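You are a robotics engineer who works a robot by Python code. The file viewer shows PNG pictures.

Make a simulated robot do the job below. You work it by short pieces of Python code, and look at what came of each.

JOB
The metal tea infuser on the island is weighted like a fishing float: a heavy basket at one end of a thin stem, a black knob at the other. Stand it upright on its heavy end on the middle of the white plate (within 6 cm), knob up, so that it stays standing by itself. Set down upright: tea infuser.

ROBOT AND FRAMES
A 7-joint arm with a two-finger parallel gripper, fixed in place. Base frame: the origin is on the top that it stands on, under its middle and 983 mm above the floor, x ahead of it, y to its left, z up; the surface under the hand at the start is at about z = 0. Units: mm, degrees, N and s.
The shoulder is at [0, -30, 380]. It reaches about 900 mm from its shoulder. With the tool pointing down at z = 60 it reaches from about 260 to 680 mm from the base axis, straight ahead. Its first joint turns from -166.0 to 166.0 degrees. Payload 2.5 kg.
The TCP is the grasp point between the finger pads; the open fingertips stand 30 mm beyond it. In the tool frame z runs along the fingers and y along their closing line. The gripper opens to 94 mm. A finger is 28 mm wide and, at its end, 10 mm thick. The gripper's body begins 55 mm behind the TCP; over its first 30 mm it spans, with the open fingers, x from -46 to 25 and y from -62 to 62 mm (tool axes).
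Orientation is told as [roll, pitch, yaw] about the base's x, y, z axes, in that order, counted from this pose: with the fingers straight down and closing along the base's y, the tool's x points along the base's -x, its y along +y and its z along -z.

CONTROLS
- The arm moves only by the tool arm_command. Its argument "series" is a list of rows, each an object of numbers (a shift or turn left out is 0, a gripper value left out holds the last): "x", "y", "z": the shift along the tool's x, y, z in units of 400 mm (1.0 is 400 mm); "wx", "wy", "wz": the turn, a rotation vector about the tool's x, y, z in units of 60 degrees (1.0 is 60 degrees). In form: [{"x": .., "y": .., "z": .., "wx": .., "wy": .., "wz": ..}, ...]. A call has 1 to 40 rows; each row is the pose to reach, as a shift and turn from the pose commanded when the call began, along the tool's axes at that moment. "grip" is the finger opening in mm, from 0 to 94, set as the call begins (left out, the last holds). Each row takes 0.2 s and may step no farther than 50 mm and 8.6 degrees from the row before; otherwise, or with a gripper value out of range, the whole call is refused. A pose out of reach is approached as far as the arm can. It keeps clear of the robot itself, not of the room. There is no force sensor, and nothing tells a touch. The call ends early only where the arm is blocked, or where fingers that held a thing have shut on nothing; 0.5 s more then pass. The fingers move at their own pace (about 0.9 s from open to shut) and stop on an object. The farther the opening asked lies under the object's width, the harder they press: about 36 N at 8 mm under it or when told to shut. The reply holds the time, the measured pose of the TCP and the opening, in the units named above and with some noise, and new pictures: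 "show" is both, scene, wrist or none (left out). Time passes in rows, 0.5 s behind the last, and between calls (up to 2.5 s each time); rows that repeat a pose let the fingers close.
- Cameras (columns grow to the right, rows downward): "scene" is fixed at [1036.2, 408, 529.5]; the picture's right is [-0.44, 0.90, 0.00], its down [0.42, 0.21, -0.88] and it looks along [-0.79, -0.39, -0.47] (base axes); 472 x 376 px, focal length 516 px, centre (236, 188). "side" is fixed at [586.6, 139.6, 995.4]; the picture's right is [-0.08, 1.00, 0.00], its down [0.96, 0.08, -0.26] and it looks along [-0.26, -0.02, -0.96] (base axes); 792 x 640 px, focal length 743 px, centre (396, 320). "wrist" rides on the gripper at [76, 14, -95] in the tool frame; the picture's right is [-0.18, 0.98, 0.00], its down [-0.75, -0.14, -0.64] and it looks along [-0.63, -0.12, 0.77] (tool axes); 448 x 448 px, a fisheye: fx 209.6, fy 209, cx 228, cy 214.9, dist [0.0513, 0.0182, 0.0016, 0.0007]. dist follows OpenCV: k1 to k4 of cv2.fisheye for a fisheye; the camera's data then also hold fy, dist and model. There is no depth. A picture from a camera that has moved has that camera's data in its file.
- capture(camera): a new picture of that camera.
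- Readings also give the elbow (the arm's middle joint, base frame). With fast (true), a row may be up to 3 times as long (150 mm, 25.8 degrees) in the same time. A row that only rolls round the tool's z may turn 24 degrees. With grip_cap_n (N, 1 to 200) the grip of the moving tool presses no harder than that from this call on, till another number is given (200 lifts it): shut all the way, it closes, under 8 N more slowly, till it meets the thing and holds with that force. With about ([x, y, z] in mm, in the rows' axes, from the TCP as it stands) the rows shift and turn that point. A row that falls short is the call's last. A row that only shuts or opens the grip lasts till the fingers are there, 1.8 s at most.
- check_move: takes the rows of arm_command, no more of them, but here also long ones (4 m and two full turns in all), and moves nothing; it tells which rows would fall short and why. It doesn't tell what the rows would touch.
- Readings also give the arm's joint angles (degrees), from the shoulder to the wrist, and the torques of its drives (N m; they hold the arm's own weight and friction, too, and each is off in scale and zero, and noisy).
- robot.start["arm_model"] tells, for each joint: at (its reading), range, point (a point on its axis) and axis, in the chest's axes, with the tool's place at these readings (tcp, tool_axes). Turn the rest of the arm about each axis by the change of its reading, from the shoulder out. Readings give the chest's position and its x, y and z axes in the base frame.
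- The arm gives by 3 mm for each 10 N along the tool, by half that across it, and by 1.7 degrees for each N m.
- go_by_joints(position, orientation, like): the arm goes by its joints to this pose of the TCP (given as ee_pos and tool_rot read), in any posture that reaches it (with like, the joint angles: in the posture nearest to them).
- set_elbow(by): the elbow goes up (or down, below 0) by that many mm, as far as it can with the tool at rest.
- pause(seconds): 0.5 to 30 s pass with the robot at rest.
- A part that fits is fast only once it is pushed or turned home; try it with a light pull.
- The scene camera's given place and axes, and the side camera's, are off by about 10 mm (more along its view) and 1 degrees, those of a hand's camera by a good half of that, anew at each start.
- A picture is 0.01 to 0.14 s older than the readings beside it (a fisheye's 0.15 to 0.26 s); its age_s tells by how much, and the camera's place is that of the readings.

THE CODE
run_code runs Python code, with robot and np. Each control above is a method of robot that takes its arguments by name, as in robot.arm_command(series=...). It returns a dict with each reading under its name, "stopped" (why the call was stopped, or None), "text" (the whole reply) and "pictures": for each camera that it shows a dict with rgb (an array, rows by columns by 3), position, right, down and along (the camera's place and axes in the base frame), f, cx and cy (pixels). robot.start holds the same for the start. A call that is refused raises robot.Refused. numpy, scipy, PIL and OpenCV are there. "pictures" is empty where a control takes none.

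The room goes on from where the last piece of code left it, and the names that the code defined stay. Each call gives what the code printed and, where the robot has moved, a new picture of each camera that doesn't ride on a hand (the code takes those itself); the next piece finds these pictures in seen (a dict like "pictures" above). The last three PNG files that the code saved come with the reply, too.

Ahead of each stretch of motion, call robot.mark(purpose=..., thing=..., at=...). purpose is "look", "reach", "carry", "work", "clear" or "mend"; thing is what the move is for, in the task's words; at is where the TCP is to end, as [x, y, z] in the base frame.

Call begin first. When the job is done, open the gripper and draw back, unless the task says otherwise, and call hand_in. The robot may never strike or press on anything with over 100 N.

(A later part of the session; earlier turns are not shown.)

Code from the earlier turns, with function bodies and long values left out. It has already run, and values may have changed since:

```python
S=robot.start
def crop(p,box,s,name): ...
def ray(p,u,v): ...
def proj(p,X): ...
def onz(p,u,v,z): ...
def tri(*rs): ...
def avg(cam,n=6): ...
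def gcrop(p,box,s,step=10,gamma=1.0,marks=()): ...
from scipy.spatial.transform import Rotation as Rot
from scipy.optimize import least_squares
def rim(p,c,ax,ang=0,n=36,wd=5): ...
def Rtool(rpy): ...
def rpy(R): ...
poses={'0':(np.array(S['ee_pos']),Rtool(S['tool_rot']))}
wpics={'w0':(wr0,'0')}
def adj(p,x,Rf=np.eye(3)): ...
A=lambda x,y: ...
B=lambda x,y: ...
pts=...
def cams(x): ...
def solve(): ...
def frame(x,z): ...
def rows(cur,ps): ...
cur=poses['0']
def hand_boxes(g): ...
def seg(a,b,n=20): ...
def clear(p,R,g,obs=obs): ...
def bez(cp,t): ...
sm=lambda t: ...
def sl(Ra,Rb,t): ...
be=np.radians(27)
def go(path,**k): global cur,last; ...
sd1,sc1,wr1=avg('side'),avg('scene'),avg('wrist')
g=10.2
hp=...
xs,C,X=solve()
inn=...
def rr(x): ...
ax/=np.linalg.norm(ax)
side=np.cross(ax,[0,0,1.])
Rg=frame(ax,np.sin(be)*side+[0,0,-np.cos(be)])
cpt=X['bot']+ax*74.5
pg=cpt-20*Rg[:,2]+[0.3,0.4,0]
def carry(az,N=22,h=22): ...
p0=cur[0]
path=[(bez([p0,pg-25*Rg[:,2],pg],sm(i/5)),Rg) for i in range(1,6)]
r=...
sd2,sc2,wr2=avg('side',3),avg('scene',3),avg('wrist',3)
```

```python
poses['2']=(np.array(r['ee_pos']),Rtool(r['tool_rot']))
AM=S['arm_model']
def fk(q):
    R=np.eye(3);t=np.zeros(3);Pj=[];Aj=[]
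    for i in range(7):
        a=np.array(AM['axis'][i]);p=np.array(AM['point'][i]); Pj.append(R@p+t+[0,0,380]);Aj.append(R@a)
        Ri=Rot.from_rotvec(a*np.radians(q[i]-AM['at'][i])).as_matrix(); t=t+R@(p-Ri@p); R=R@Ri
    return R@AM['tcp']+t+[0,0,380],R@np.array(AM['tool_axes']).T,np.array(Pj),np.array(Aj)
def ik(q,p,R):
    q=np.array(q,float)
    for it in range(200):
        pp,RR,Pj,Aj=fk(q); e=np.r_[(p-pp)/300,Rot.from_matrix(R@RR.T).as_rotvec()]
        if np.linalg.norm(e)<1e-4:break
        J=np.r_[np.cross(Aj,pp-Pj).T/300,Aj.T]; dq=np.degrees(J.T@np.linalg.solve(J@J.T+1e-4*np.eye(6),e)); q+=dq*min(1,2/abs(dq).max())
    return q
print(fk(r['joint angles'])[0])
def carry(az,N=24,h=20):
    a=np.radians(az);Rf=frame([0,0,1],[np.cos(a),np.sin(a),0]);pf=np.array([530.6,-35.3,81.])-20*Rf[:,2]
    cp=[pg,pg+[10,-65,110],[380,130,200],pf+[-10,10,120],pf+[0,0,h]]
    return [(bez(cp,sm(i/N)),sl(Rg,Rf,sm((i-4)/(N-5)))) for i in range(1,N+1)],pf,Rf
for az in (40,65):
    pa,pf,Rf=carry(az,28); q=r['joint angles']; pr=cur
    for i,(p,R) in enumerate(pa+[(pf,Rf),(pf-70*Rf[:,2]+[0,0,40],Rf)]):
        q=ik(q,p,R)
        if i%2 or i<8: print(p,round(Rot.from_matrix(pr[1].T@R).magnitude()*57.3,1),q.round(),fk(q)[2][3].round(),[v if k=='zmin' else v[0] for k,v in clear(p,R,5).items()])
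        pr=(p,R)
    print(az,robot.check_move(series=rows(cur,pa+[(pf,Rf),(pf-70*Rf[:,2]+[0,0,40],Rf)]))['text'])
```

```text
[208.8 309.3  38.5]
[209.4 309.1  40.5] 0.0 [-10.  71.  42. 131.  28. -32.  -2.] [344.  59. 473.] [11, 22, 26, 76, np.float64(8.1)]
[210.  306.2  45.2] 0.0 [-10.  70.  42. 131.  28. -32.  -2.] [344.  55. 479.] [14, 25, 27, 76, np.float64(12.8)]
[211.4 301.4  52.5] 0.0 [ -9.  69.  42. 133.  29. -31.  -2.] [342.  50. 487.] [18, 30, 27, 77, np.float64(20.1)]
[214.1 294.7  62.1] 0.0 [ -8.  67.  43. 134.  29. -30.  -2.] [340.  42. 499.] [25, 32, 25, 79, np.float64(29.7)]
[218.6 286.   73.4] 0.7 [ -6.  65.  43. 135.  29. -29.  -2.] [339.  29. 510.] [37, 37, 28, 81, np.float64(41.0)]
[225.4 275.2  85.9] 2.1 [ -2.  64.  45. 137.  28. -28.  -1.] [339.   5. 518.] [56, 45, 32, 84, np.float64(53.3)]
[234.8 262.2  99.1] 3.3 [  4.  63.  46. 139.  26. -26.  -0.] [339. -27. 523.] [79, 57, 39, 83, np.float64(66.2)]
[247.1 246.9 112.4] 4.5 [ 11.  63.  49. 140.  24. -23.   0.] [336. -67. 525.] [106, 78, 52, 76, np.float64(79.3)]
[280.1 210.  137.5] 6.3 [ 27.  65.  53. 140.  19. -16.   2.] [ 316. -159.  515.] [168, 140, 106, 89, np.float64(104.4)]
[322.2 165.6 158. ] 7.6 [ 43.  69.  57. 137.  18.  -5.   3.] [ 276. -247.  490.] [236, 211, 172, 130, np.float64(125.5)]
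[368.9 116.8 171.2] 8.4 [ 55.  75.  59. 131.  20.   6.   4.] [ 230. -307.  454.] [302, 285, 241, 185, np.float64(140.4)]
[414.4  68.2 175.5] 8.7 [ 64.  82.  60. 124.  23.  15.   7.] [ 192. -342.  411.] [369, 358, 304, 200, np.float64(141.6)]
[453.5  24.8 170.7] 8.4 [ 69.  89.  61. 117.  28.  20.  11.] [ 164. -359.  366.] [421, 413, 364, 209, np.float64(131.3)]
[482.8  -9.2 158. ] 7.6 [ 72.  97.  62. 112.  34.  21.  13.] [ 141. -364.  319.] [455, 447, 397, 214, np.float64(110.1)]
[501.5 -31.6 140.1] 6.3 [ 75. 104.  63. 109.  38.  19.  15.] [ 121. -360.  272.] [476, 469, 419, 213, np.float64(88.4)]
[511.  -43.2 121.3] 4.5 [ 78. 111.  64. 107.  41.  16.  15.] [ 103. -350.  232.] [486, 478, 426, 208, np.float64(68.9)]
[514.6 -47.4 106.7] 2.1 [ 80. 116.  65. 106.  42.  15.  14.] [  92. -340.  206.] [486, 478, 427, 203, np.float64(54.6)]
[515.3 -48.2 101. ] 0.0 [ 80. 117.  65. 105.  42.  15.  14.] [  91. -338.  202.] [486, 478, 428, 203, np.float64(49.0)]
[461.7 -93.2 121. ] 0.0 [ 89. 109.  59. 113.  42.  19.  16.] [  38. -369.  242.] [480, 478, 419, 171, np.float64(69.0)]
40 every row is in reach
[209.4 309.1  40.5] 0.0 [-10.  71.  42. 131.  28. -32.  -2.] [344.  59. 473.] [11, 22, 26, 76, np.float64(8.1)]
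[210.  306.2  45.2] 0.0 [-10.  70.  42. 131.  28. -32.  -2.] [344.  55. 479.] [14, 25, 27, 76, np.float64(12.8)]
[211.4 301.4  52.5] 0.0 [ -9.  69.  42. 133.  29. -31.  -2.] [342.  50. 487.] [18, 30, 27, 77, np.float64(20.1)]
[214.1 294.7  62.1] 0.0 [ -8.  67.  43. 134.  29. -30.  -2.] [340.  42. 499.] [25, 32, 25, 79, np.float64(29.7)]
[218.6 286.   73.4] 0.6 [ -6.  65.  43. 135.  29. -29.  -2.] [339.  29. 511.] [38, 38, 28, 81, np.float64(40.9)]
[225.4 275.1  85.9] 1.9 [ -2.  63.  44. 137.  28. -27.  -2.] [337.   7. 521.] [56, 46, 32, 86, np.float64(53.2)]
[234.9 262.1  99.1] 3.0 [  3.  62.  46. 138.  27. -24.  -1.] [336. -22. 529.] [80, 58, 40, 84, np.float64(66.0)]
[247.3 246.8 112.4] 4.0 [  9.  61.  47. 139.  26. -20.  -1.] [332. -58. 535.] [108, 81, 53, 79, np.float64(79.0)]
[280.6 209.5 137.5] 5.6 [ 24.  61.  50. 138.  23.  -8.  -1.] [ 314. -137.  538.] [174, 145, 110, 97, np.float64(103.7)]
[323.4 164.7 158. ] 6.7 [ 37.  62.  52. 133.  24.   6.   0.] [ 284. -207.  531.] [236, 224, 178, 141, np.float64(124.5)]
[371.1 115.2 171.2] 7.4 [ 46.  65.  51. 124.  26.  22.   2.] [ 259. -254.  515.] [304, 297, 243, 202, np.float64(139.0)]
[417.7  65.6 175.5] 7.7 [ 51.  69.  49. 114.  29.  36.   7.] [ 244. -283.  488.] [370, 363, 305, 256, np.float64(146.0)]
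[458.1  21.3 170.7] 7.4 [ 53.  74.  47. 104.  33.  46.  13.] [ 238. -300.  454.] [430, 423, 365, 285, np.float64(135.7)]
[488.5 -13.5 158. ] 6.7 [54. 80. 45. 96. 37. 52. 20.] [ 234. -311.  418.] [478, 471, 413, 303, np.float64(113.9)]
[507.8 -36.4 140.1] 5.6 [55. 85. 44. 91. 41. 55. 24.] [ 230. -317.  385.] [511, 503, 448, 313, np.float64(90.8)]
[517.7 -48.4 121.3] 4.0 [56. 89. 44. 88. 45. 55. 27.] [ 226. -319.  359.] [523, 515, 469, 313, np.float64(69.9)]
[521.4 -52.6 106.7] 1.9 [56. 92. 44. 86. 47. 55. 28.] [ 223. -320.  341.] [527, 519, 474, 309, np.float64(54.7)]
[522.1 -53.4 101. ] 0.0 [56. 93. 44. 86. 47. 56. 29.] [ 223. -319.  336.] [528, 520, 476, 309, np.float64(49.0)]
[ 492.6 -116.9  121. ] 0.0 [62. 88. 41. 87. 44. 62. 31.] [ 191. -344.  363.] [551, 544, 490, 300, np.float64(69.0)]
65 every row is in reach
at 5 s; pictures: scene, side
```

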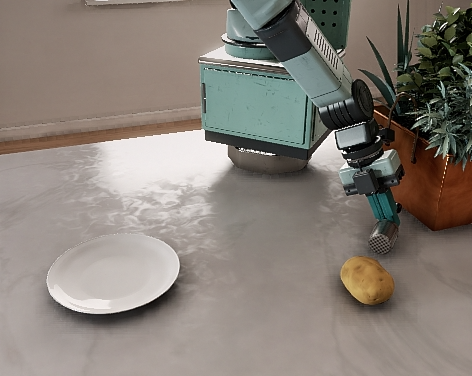

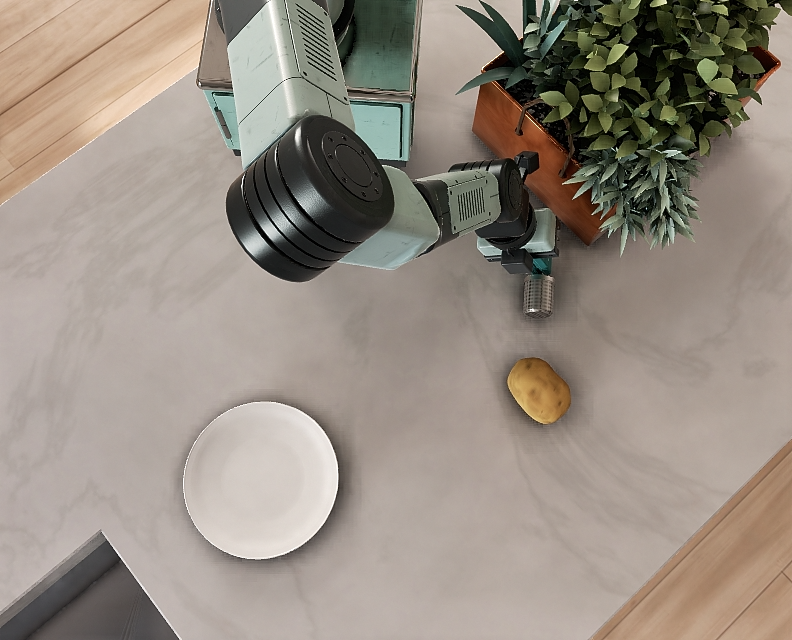

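```python
pa,pf,Rf=carry(70,28)
robot.mark(purpose='carry',thing='tea infuser',at=[float(v) for v in pf])
pl=np.array([222,280,80.])
r=go([(bez([pg,pg+[2,-14,24],pl],sm(i/5)),Rg) for i in range(1,6)])
poses['3']=(np.array(r['ee_pos']),Rtool(r['tool_rot']))
sc3,wr3=avg('scene',2),avg('wrist',2)
gcrop(wr3,(120,40,340,280),4,20,gamma=.7).save('a.png')
gcrop(sc3,(300,80,460,270),6,gamma=.7).save('b.png')
```

```text
time_s: 6.9
ee_pos: [220.8, 280.9, 79.7]
tool_rot: [27.2, 0.1, -2.3]
finger_gap: 4.8
joint angles: [-5.0, 63.3, 42.8, 136.2, 28.7, -28.2, -1.8]
joint torques: [-1.52, -16.56, 4.76, 0.51, -0.09, 0.02, -0.15]
elbow: [335.6, 25.6, 518.8]
joints allow a turn about the tool's z of: [230.0, -320.0]
chest position: [0.7, -0.3, 380.0]
chest axes: [[1.0, 0.0, 0.0], [0.0, 1.0, 0.0], [0.0, 0.0, 1.0]]
aim [222. 280.  80.] [27.  0. -2.]
at 7 s; pictures: scene, side, a.png, b.png
```

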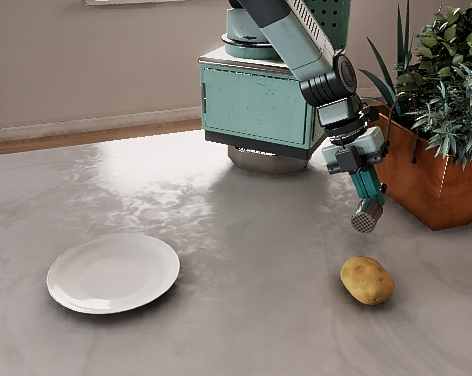

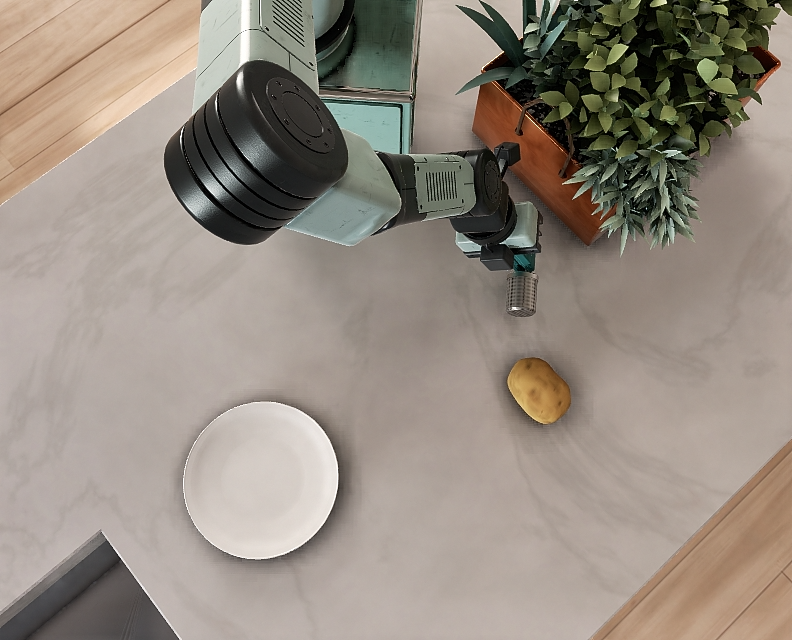

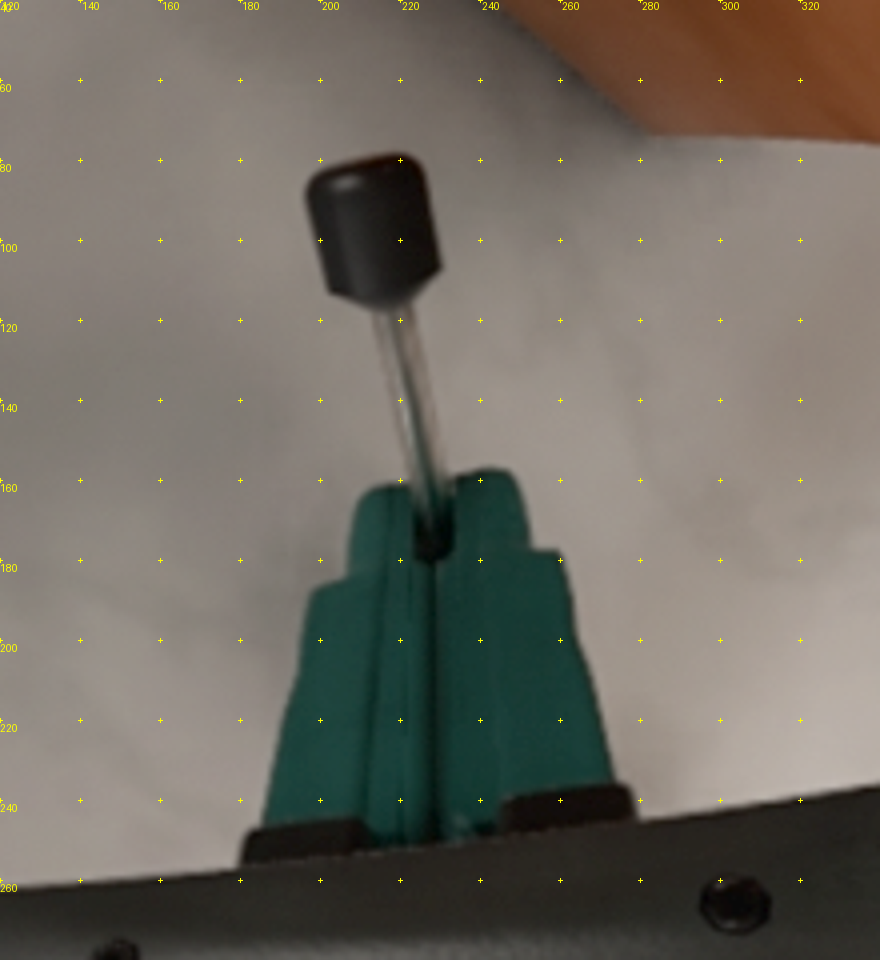

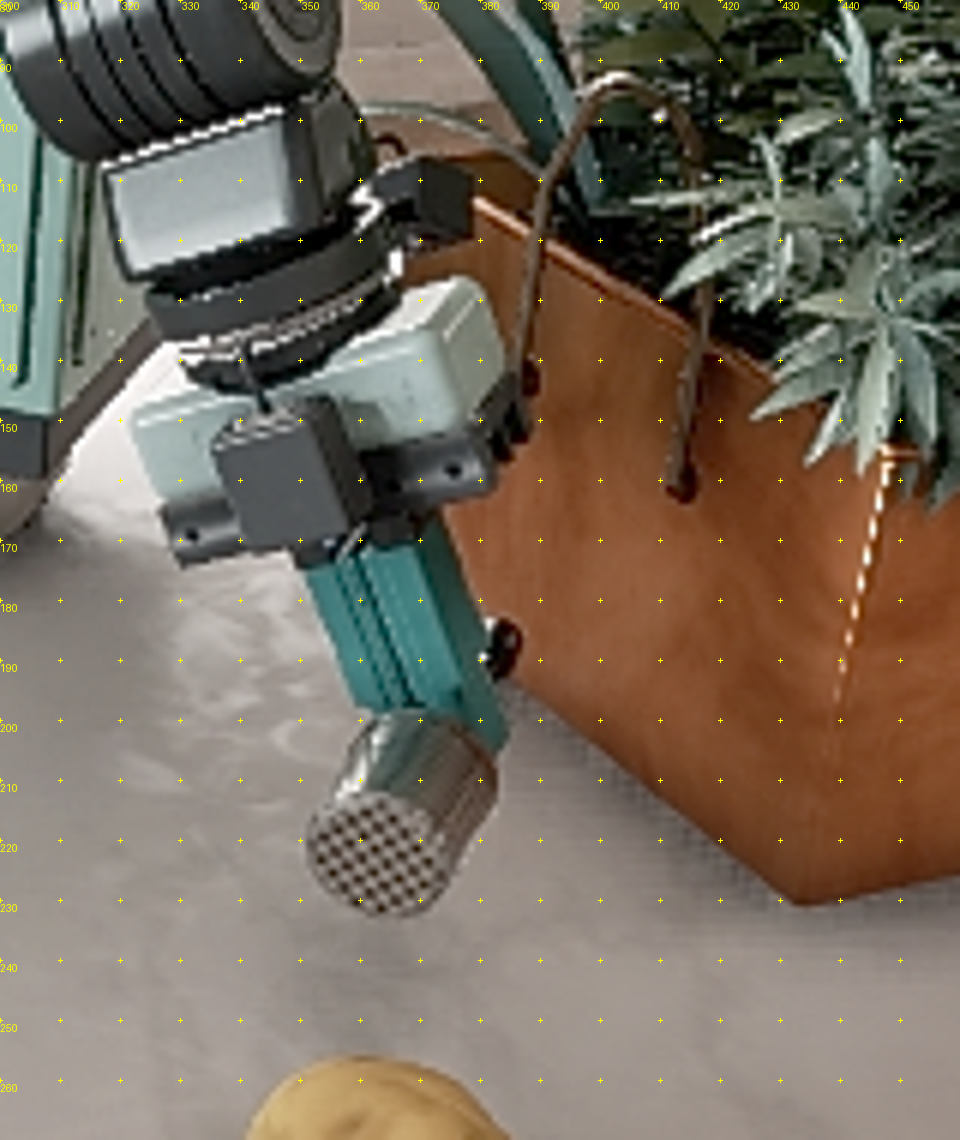

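```python
bt=poses['2'][1].T@(X['bot']-poses['2'][0]); kt=poses['2'][1].T@(X['knob']-poses['2'][0]); print(bt,kt)
a=np.radians(70);Rf=frame([0,0,1],[np.cos(a),np.sin(a),0])@Rot.from_euler('y',-1.2,degrees=True).as_matrix()
bt[1]=0;kt[1]=0;print(Rf@(kt-bt))
goal=np.array([530.6,-35.3,6.7]); pf=goal-Rf@bt; print(pf)
N=23
cp=[pl,pl+[55,-70,60],[420,90,175],pf+[-15,15,85],pf+[0,0,16]]
pa=[(bez(cp,sm(i/N)),sl(Rg,Rf,sm((i-1)/(N-2)))) for i in range(1,N+1)]
pr=cur;q=r['joint angles'];ok=True
for p,R in pa:
    q=ik(q,p,R);c=clear(p,R,5)
    print(p,round(Rot.from_matrix(pr[1].T@R).magnitude()*57.3,1),round((p+R@bt)[2]),q.round(),[v if k=='zmin' else v[0] for k,v in c.items()]);pr=(p,R)
    ok&=min(v[0] for k,v in c.items() if k!='zmin')>20
t=robot.check_move(series=rows(cur,pa+[(pf,Rf),(pf-70*Rf[:,2]+[0,0,40],Rf)]))['text'];print(t)
if ok and t.startswith('every'):
    robot.mark(purpose='carry',thing='tea infuser',at=[float(v) for v in pf])
    r=go(pa)
    poses['4']=(np.array(r['ee_pos']),Rtool(r['tool_rot']))
    sd4,sc4,wr4=avg('side',4),avg('scene',4),avg('wrist',4)
    mk=[poses['4'][0]+poses['4'][1]@t for t in (bt,kt)]+[goal]
    wpics['w4']=(wr4,'4');C=cams(xs)
    gcrop(wr4,(0,0,448,448),2,40,gamma=.8,marks=[proj(C['w4'],t) for t in mk]).save('a.png')
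    gcrop(sc4,(20,150,200,325),6,gamma=.8,marks=[proj(C['sc'],t) for t in mk]).save('b.png')
    gcrop(sd4,(150,390,350,570),5,gamma=.8,marks=[proj(C['sd'],t) for t in mk]).save('c.png')
```

```text
[-73.7  -1.2  20.3] [56.2 -0.7 17.6]
[  0.   0. 130.]
[524.2 -52.9  80.9]
[223.2 278.4  81.3] 0.0 63 [ -5.  63.  43. 136.  29. -27.  -2.] [48, 43, 31, 85, np.float64(48.9)]
[226.9 273.9  85.1] 0.8 66 [ -3.  62.  43. 137.  29. -26.  -2.] [56, 47, 33, 87, np.float64(52.6)]
[233.3 266.3  90.9] 2.2 71 [ -0.  62.  44. 137.  27. -25.  -2.] [70, 55, 39, 87, np.float64(58.1)]
[242.8 255.7  98.2] 3.4 75 [  5.  62.  45. 137.  26. -22.  -1.] [89, 69, 49, 82, np.float64(65.1)]
[255.4 242.  106.8] 4.5 81 [ 11.  62.  47. 137.  25. -18.  -1.] [115, 91, 64, 81, np.float64(73.2)]
[271.5 225.1 115.8] 5.5 85 [ 18.  63.  48. 136.  23. -12.  -1.] [147, 120, 88, 89, np.float64(82.0)]
[290.8 205.3 125. ] 6.3 90 [ 25.  63.  49. 135.  23.  -6.  -1.] [183, 156, 114, 105, np.float64(91.0)]
[312.8 182.7 133.6] 7.0 93 [ 32.  64.  50. 132.  23.   2.  -0.] [216, 198, 149, 127, np.float64(99.7)]
[337.  158.  141.2] 7.5 95 [ 37.  65.  50. 128.  24.  11.   0.] [251, 240, 191, 156, np.float64(107.8)]
[362.4 131.6 147.4] 7.9 96 [ 42.  67.  49. 124.  25.  19.   2.] [286, 280, 230, 189, np.float64(114.8)]
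[388.1 104.5 151.8] 8.1 95 [ 45.  68.  48. 118.  26.  28.   4.] [322, 316, 265, 223, np.float64(120.3)]
[413.   77.6 154. ] 8.2 92 [ 47.  71.  46. 113.  28.  35.   7.] [358, 352, 298, 254, np.float64(124.0)]
[436.3  51.6 154. ] 8.1 88 [ 49.  73.  45. 107.  30.  42.  11.] [392, 386, 331, 275, np.float64(125.8)]
[457.3  27.7 151.7] 7.9 83 [ 50.  76.  44. 101.  32.  48.  14.] [424, 418, 362, 290, np.float64(117.3)]
[475.4   6.5 147.3] 7.5 76 [51. 78. 43. 96. 34. 52. 18.] [453, 446, 390, 302, np.float64(107.7)]
[490.2 -11.4 141.1] 7.0 68 [51. 81. 43. 92. 36. 55. 22.] [477, 471, 415, 312, np.float64(97.4)]
[501.9 -25.8 133.5] 6.3 59 [52. 84. 42. 89. 39. 58. 25.] [497, 491, 435, 319, np.float64(86.9)]
[510.5 -36.5 125.1] 5.5 51 [52. 86. 42. 86. 41. 59. 28.] [512, 506, 451, 324, np.float64(76.6)]
[516.6 -44.  116.7] 4.5 42 [53. 88. 41. 84. 42. 60. 30.] [524, 517, 464, 327, np.float64(67.0)]
[520.4 -48.7 108.9] 3.4 35 [53. 90. 41. 83. 44. 60. 31.] [530, 522, 472, 329, np.float64(58.6)]
[522.7 -51.3 102.6] 2.2 28 [53. 91. 41. 82. 44. 61. 32.] [533, 525, 477, 330, np.float64(51.9)]
[523.8 -52.6  98.4] 0.8 24 [53. 91. 41. 81. 44. 61. 32.] [534, 526, 480, 330, np.float64(47.6)]
[524.2 -52.9  96.9] 0.0 23 [53. 92. 41. 81. 44. 61. 32.] [535, 527, 481, 330, np.float64(46.1)]
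every row is in reach
time_s: 11.7
ee_pos: [523.8, -55.6, 97.6]
tool_rot: [-5.4, 88.6, -115.4]
finger_gap: 4.8
joint angles: [52.7, 91.4, 40.7, 80.8, 44.6, 61.1, 32.3]
joint torques: [-1.62, -21.56, 6.75, -0.56, 0.73, 1.11, -0.18]
elbow: [238.1, -303.9, 341.4]
joints allow a turn about the tool's z of: [150.0, -240.0]
chest position: [0.7, -0.3, 380.0]
chest axes: [[1.0, 0.0, 0.0], [0.0, 1.0, 0.0], [0.0, 0.0, 1.0]]
aim [524.2 -52.9  96.9] [  -0.    88.8 -110. ]
at 12 s; pictures: scene, side, a.png, b.png, c.png
```

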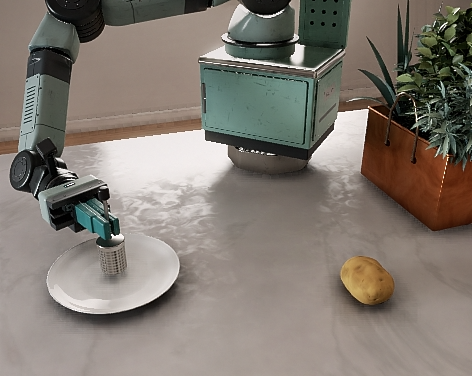

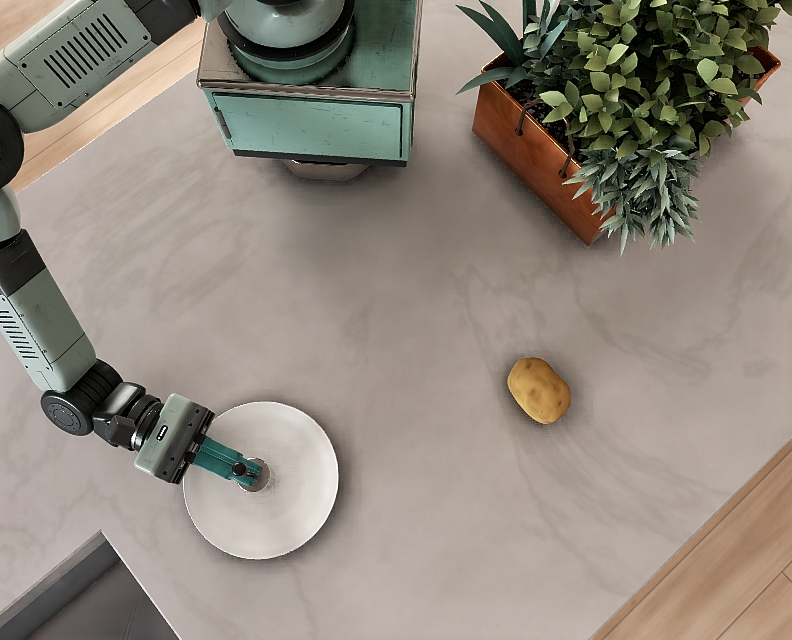

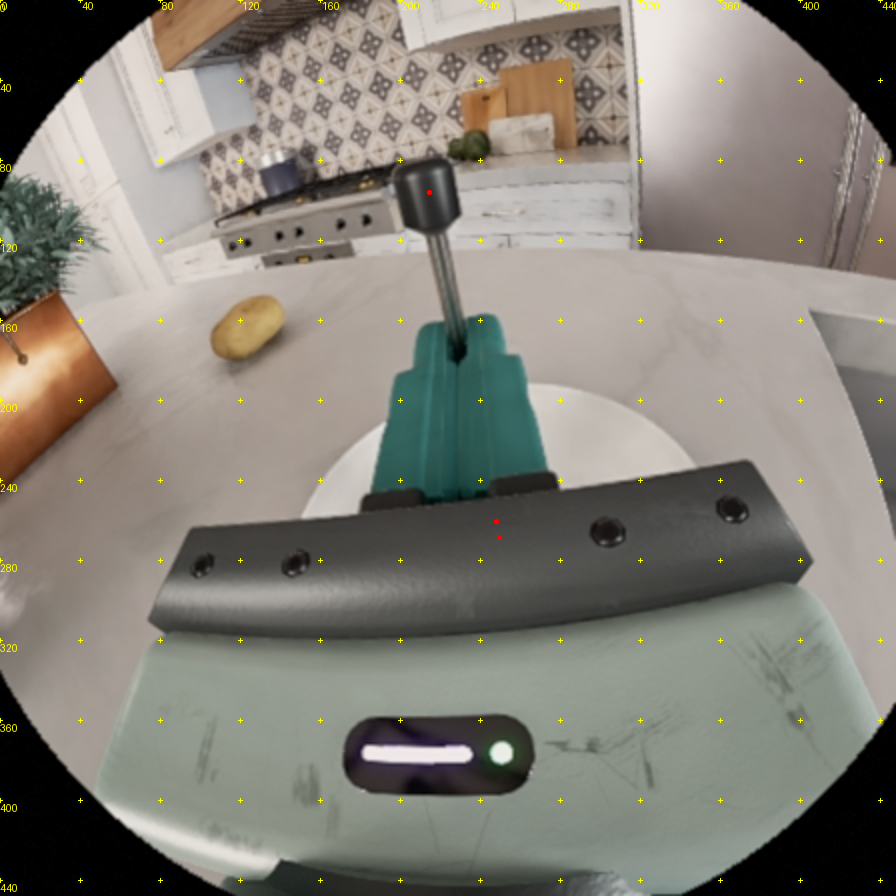

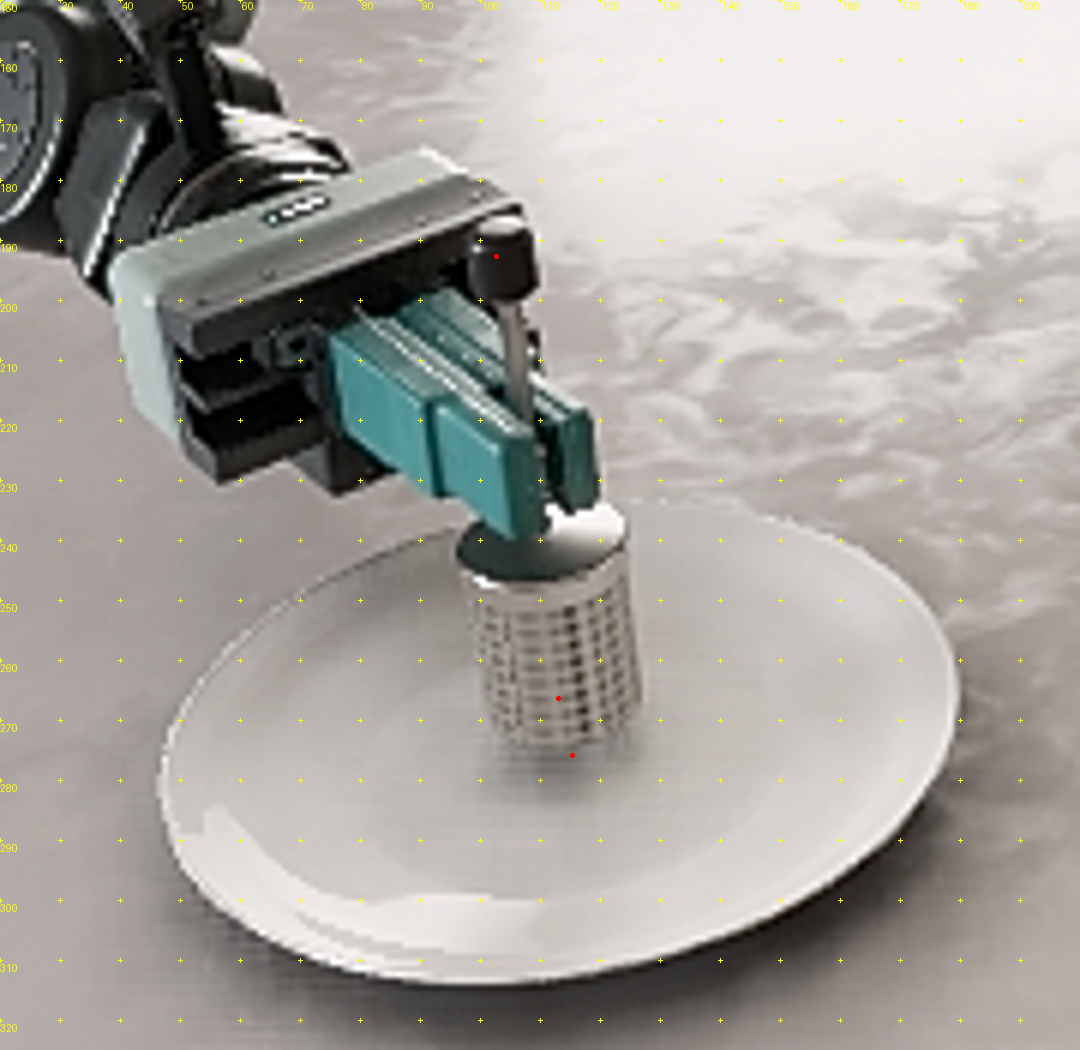

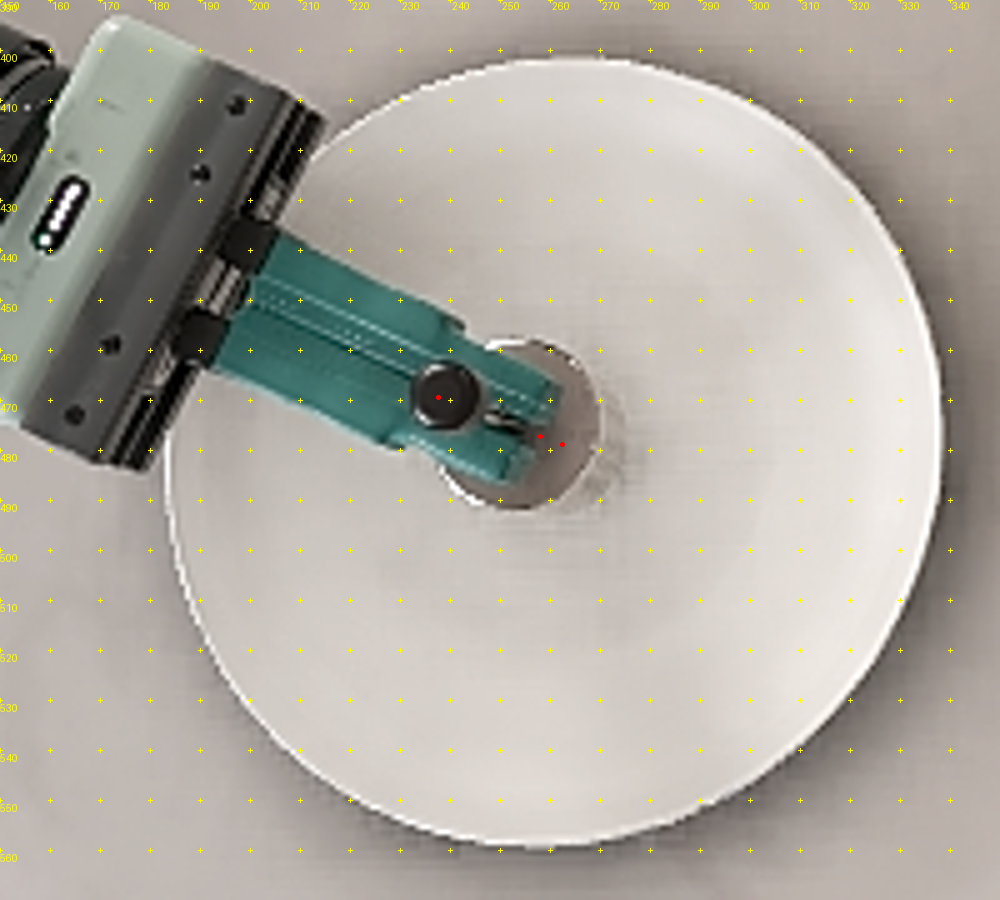

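```python
print(tri(ray(C['sd'],239,469),ray(C['sc'],103.8,193.4)),mk)
pe=pf+[0,0,-1.5];p0=cur[0]
robot.mark(purpose='carry',thing='tea infuser',at=[float(v) for v in pe])
r=go([(p0+(pe-p0)*t,Rf) for t in (.25,.55,.78,.92,1)])
poses['5']=(np.array(r['ee_pos']),Rtool(r['tool_rot']))
sc5,wr5=avg('scene',4),avg('wrist',4)
mk=[poses['5'][0]+poses['5'][1]@t for t in (bt,kt)]+[goal];print(mk)
gcrop(wr5,(120,40,340,280),4,20,gamma=.7).save('a.png')
gcrop(sc5,(20,150,200,325),6,gamma=.8,marks=[proj(C['sc'],t) for t in mk]).save('b.png')
```

```text
(array([529.7, -36.6, 152.2]), [0.0, 0.0]) [array([530. , -38.2,  23.4]), array([530.4, -37.8, 153.4]), array([530.6, -35.3,   6.7])]
time_s: 12.9
ee_pos: [523.8, -53.8, 81.8]
tool_rot: [-3.0, 88.8, -113.0]
finger_gap: 4.8
joint angles: [51.8, 93.5, 40.1, 78.3, 44.1, 62.1, 31.9]
joint torques: [-1.8, -18.96, 4.44, -1.11, 0.24, -0.1, -0.12]
elbow: [242.7, -301.3, 331.8]
joints allow a turn about the tool's z of: [150.0, -240.0]
chest position: [0.7, -0.3, 380.0]
chest axes: [[1.0, 0.0, 0.0001], [0.0, 1.0, 0.0], [-0.0001, 0.0, 1.0]]
aim [524.2 -52.9  79.4] [  -0.    88.8 -110. ]
[array([530.1, -36.2,   7.6]), array([530.3, -36.2, 137.6]), array([530.6, -35.3,   6.7])]
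at 13 s; pictures: scene, side, a.png, b.png
```

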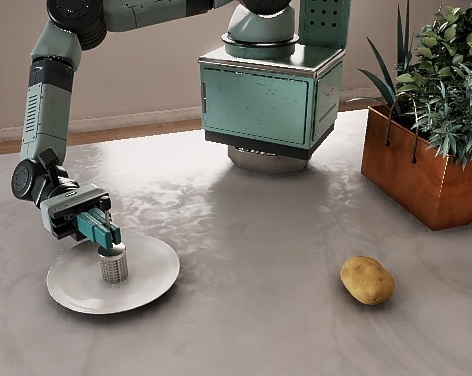

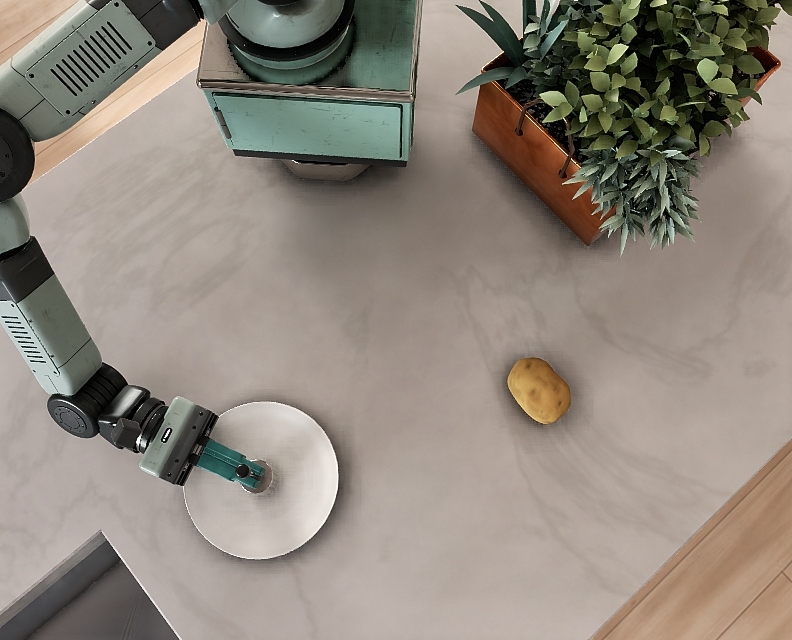

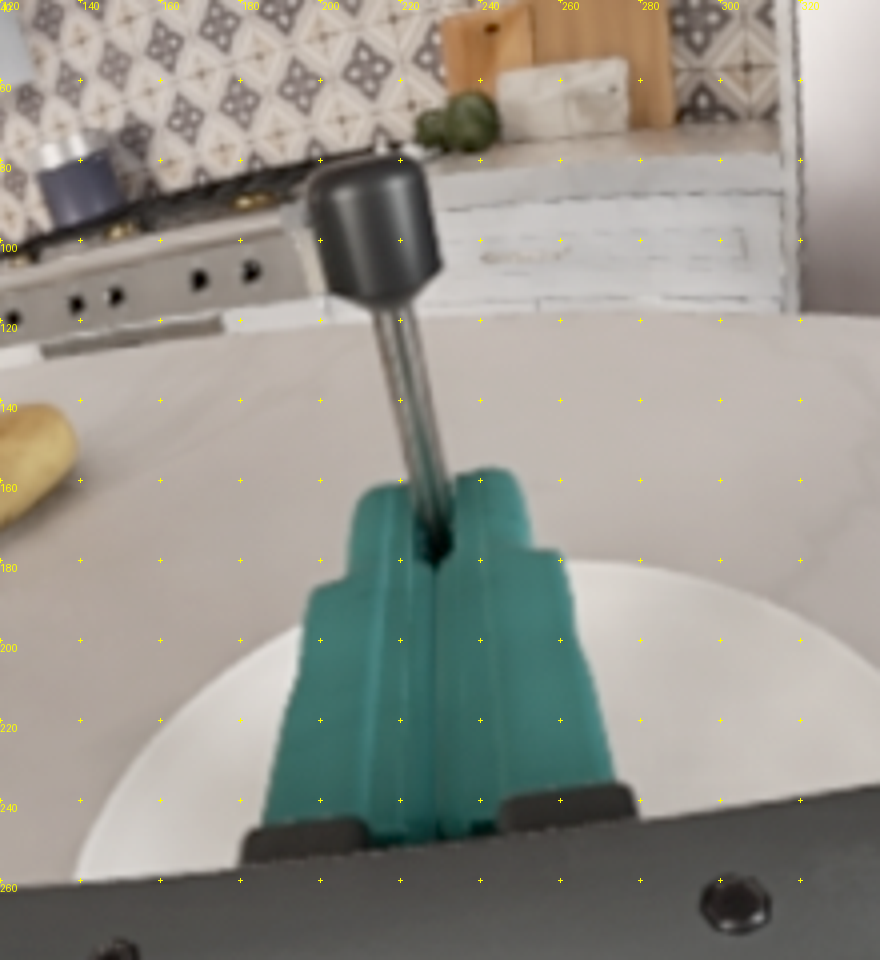

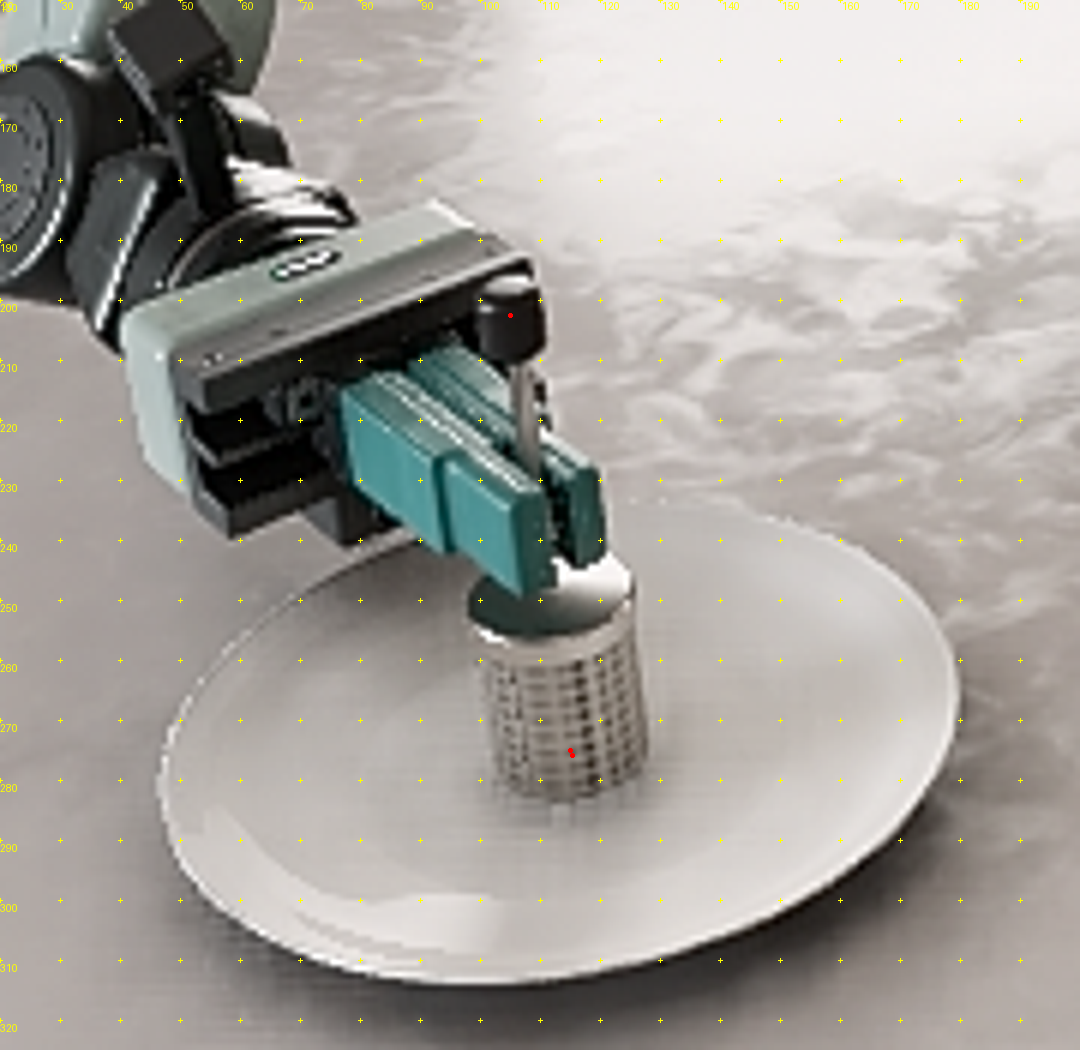

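```python
p0=cur[0]; pb=p0-80*Rf[:,2]+[0,0,70]
back=[(bez([p0,p0-50*Rf[:,2]+[0,0,6],pb],sm(i/7)),Rf) for i in range(1,8)]
t=robot.check_move(series=rows(cur,back))['text'];print(t)
robot.mark(purpose='clear',thing='tea infuser',at=[float(v) for v in pb])
r=go([cur],grip=56)
if r['finger_gap']>45 and t.startswith('every'): r=go(back)
sd6,sc6,wr6=avg('side',3),avg('scene',3),avg('wrist',3)
gcrop(wr6,(0,0,448,448),2,40,gamma=.8).save('a.png')
gcrop(sc6,(20,150,200,325),6,gamma=.8,marks=[proj(C['sc'],goal+[0,0,z]) for z in (0,130)]).save('b.png')
gcrop(sd6,(150,390,350,570),5,gamma=.8,marks=[proj(C['sd'],goal+[0,0,z]) for z in (0,130)]).save('c.png')
```

```text
every row is in reach
time_s: 14.3
ee_pos: [524.8, -54.4, 80.7]
tool_rot: [-9.0, 89.0, -118.8]
finger_gap: 56.0
joint angles: [51.7, 93.9, 40.0, 77.7, 44.0, 62.4, 32.0]
joint torques: [-1.31, -21.79, 6.39, -0.39, 0.68, 1.01, -0.14]
elbow: [244.0, -299.8, 326.1]
joints allow a turn about the tool's z of: [150.0, -240.0]
chest position: [0.7, -0.3, 380.0]
chest axes: [[1.0, 0.0, 0.0], [0.0, 1.0, 0.0], [0.0, 0.0, 1.0]]
aim [524.2 -52.9  79.4] [  -0.    88.8 -110. ]
time_s: 16.2
ee_pos: [496.3, -128.2, 151.2]
tool_rot: [-9.7, 88.8, -119.6]
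finger_gap: 56.0
joint angles: [59.7, 83.3, 38.4, 83.9, 43.1, 68.7, 36.1]
joint torques: [-1.55, -21.27, 6.27, -1.2, 0.76, 0.92, -0.17]
elbow: [205.6, -337.3, 392.9]
joints allow a turn about the tool's z of: [150.0, -250.0]
chest position: [0.7, -0.3, 380.0]
chest axes: [[1.0, 0.0, 0.0], [0.0, 1.0, 0.0], [0.0, 0.0, 1.0]]
aim [ 496.8 -128.1  151. ] [  -0.    88.8 -110. ]
at 16 s; pictures: scene, side, a.png, b.png, c.png
```

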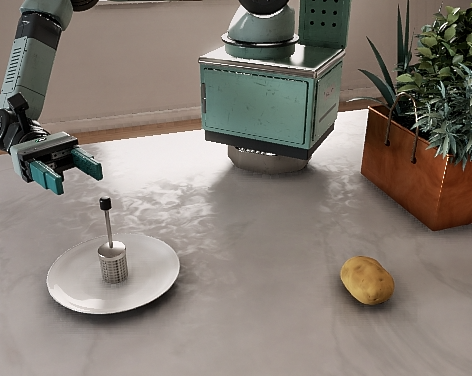

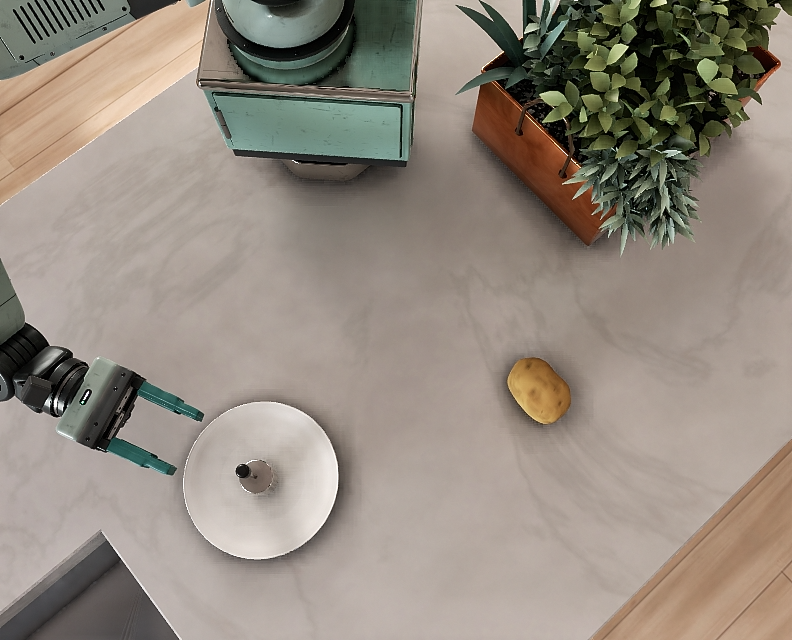

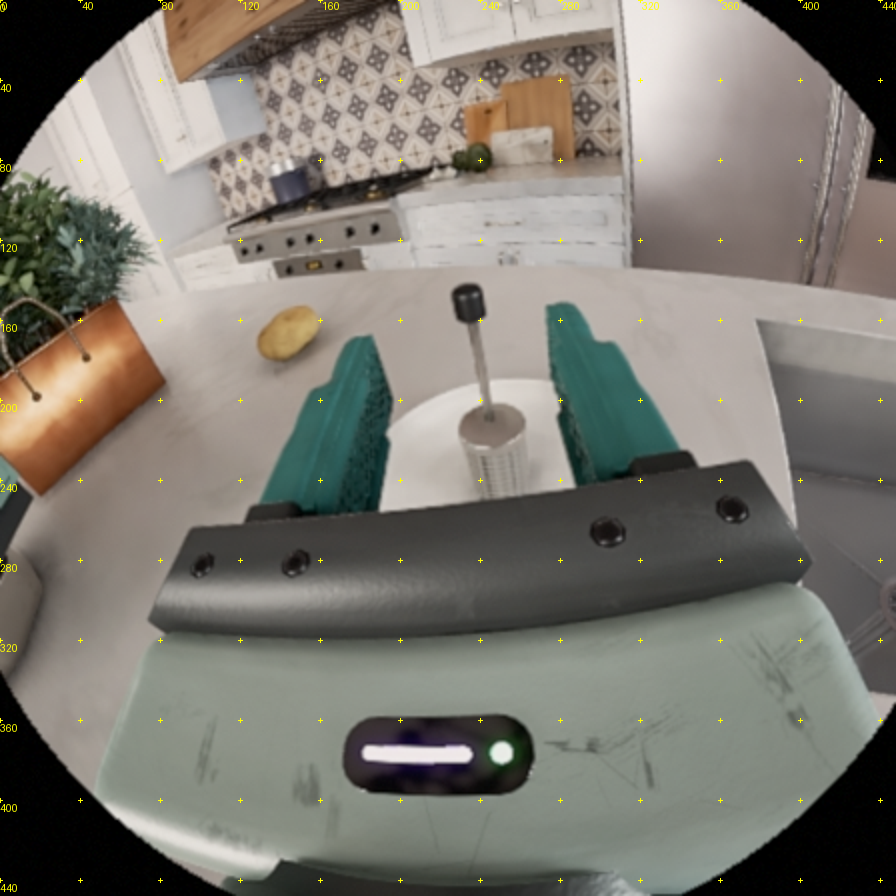

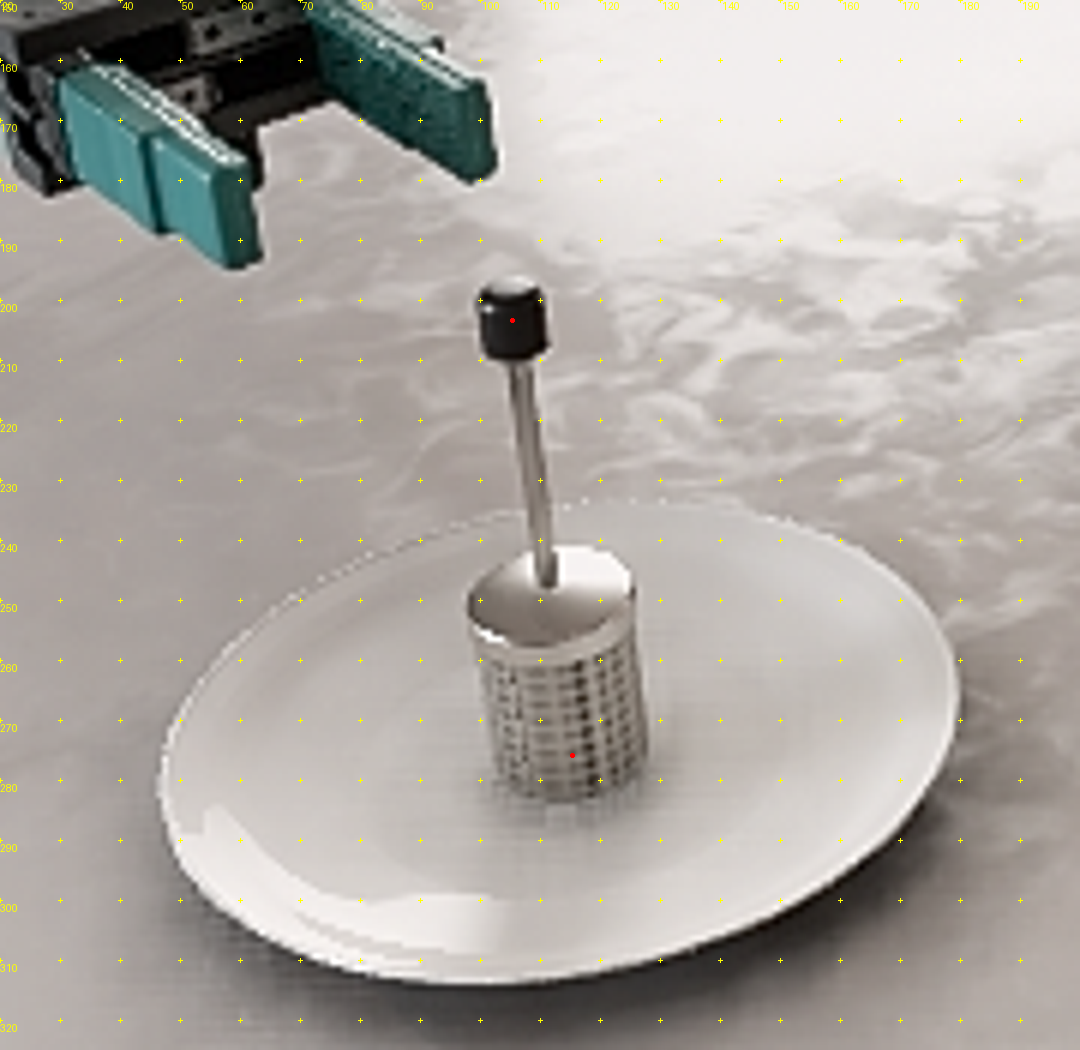

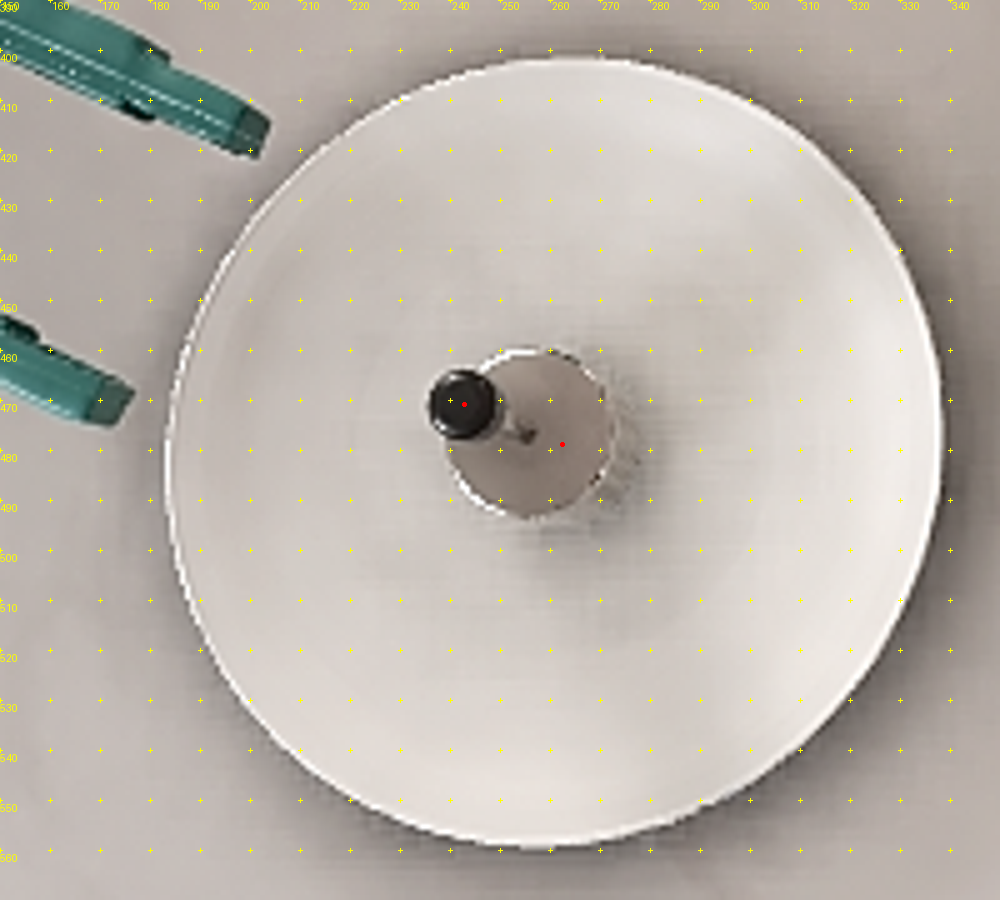

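Request:
hand_in()

```text
Handed in.
```

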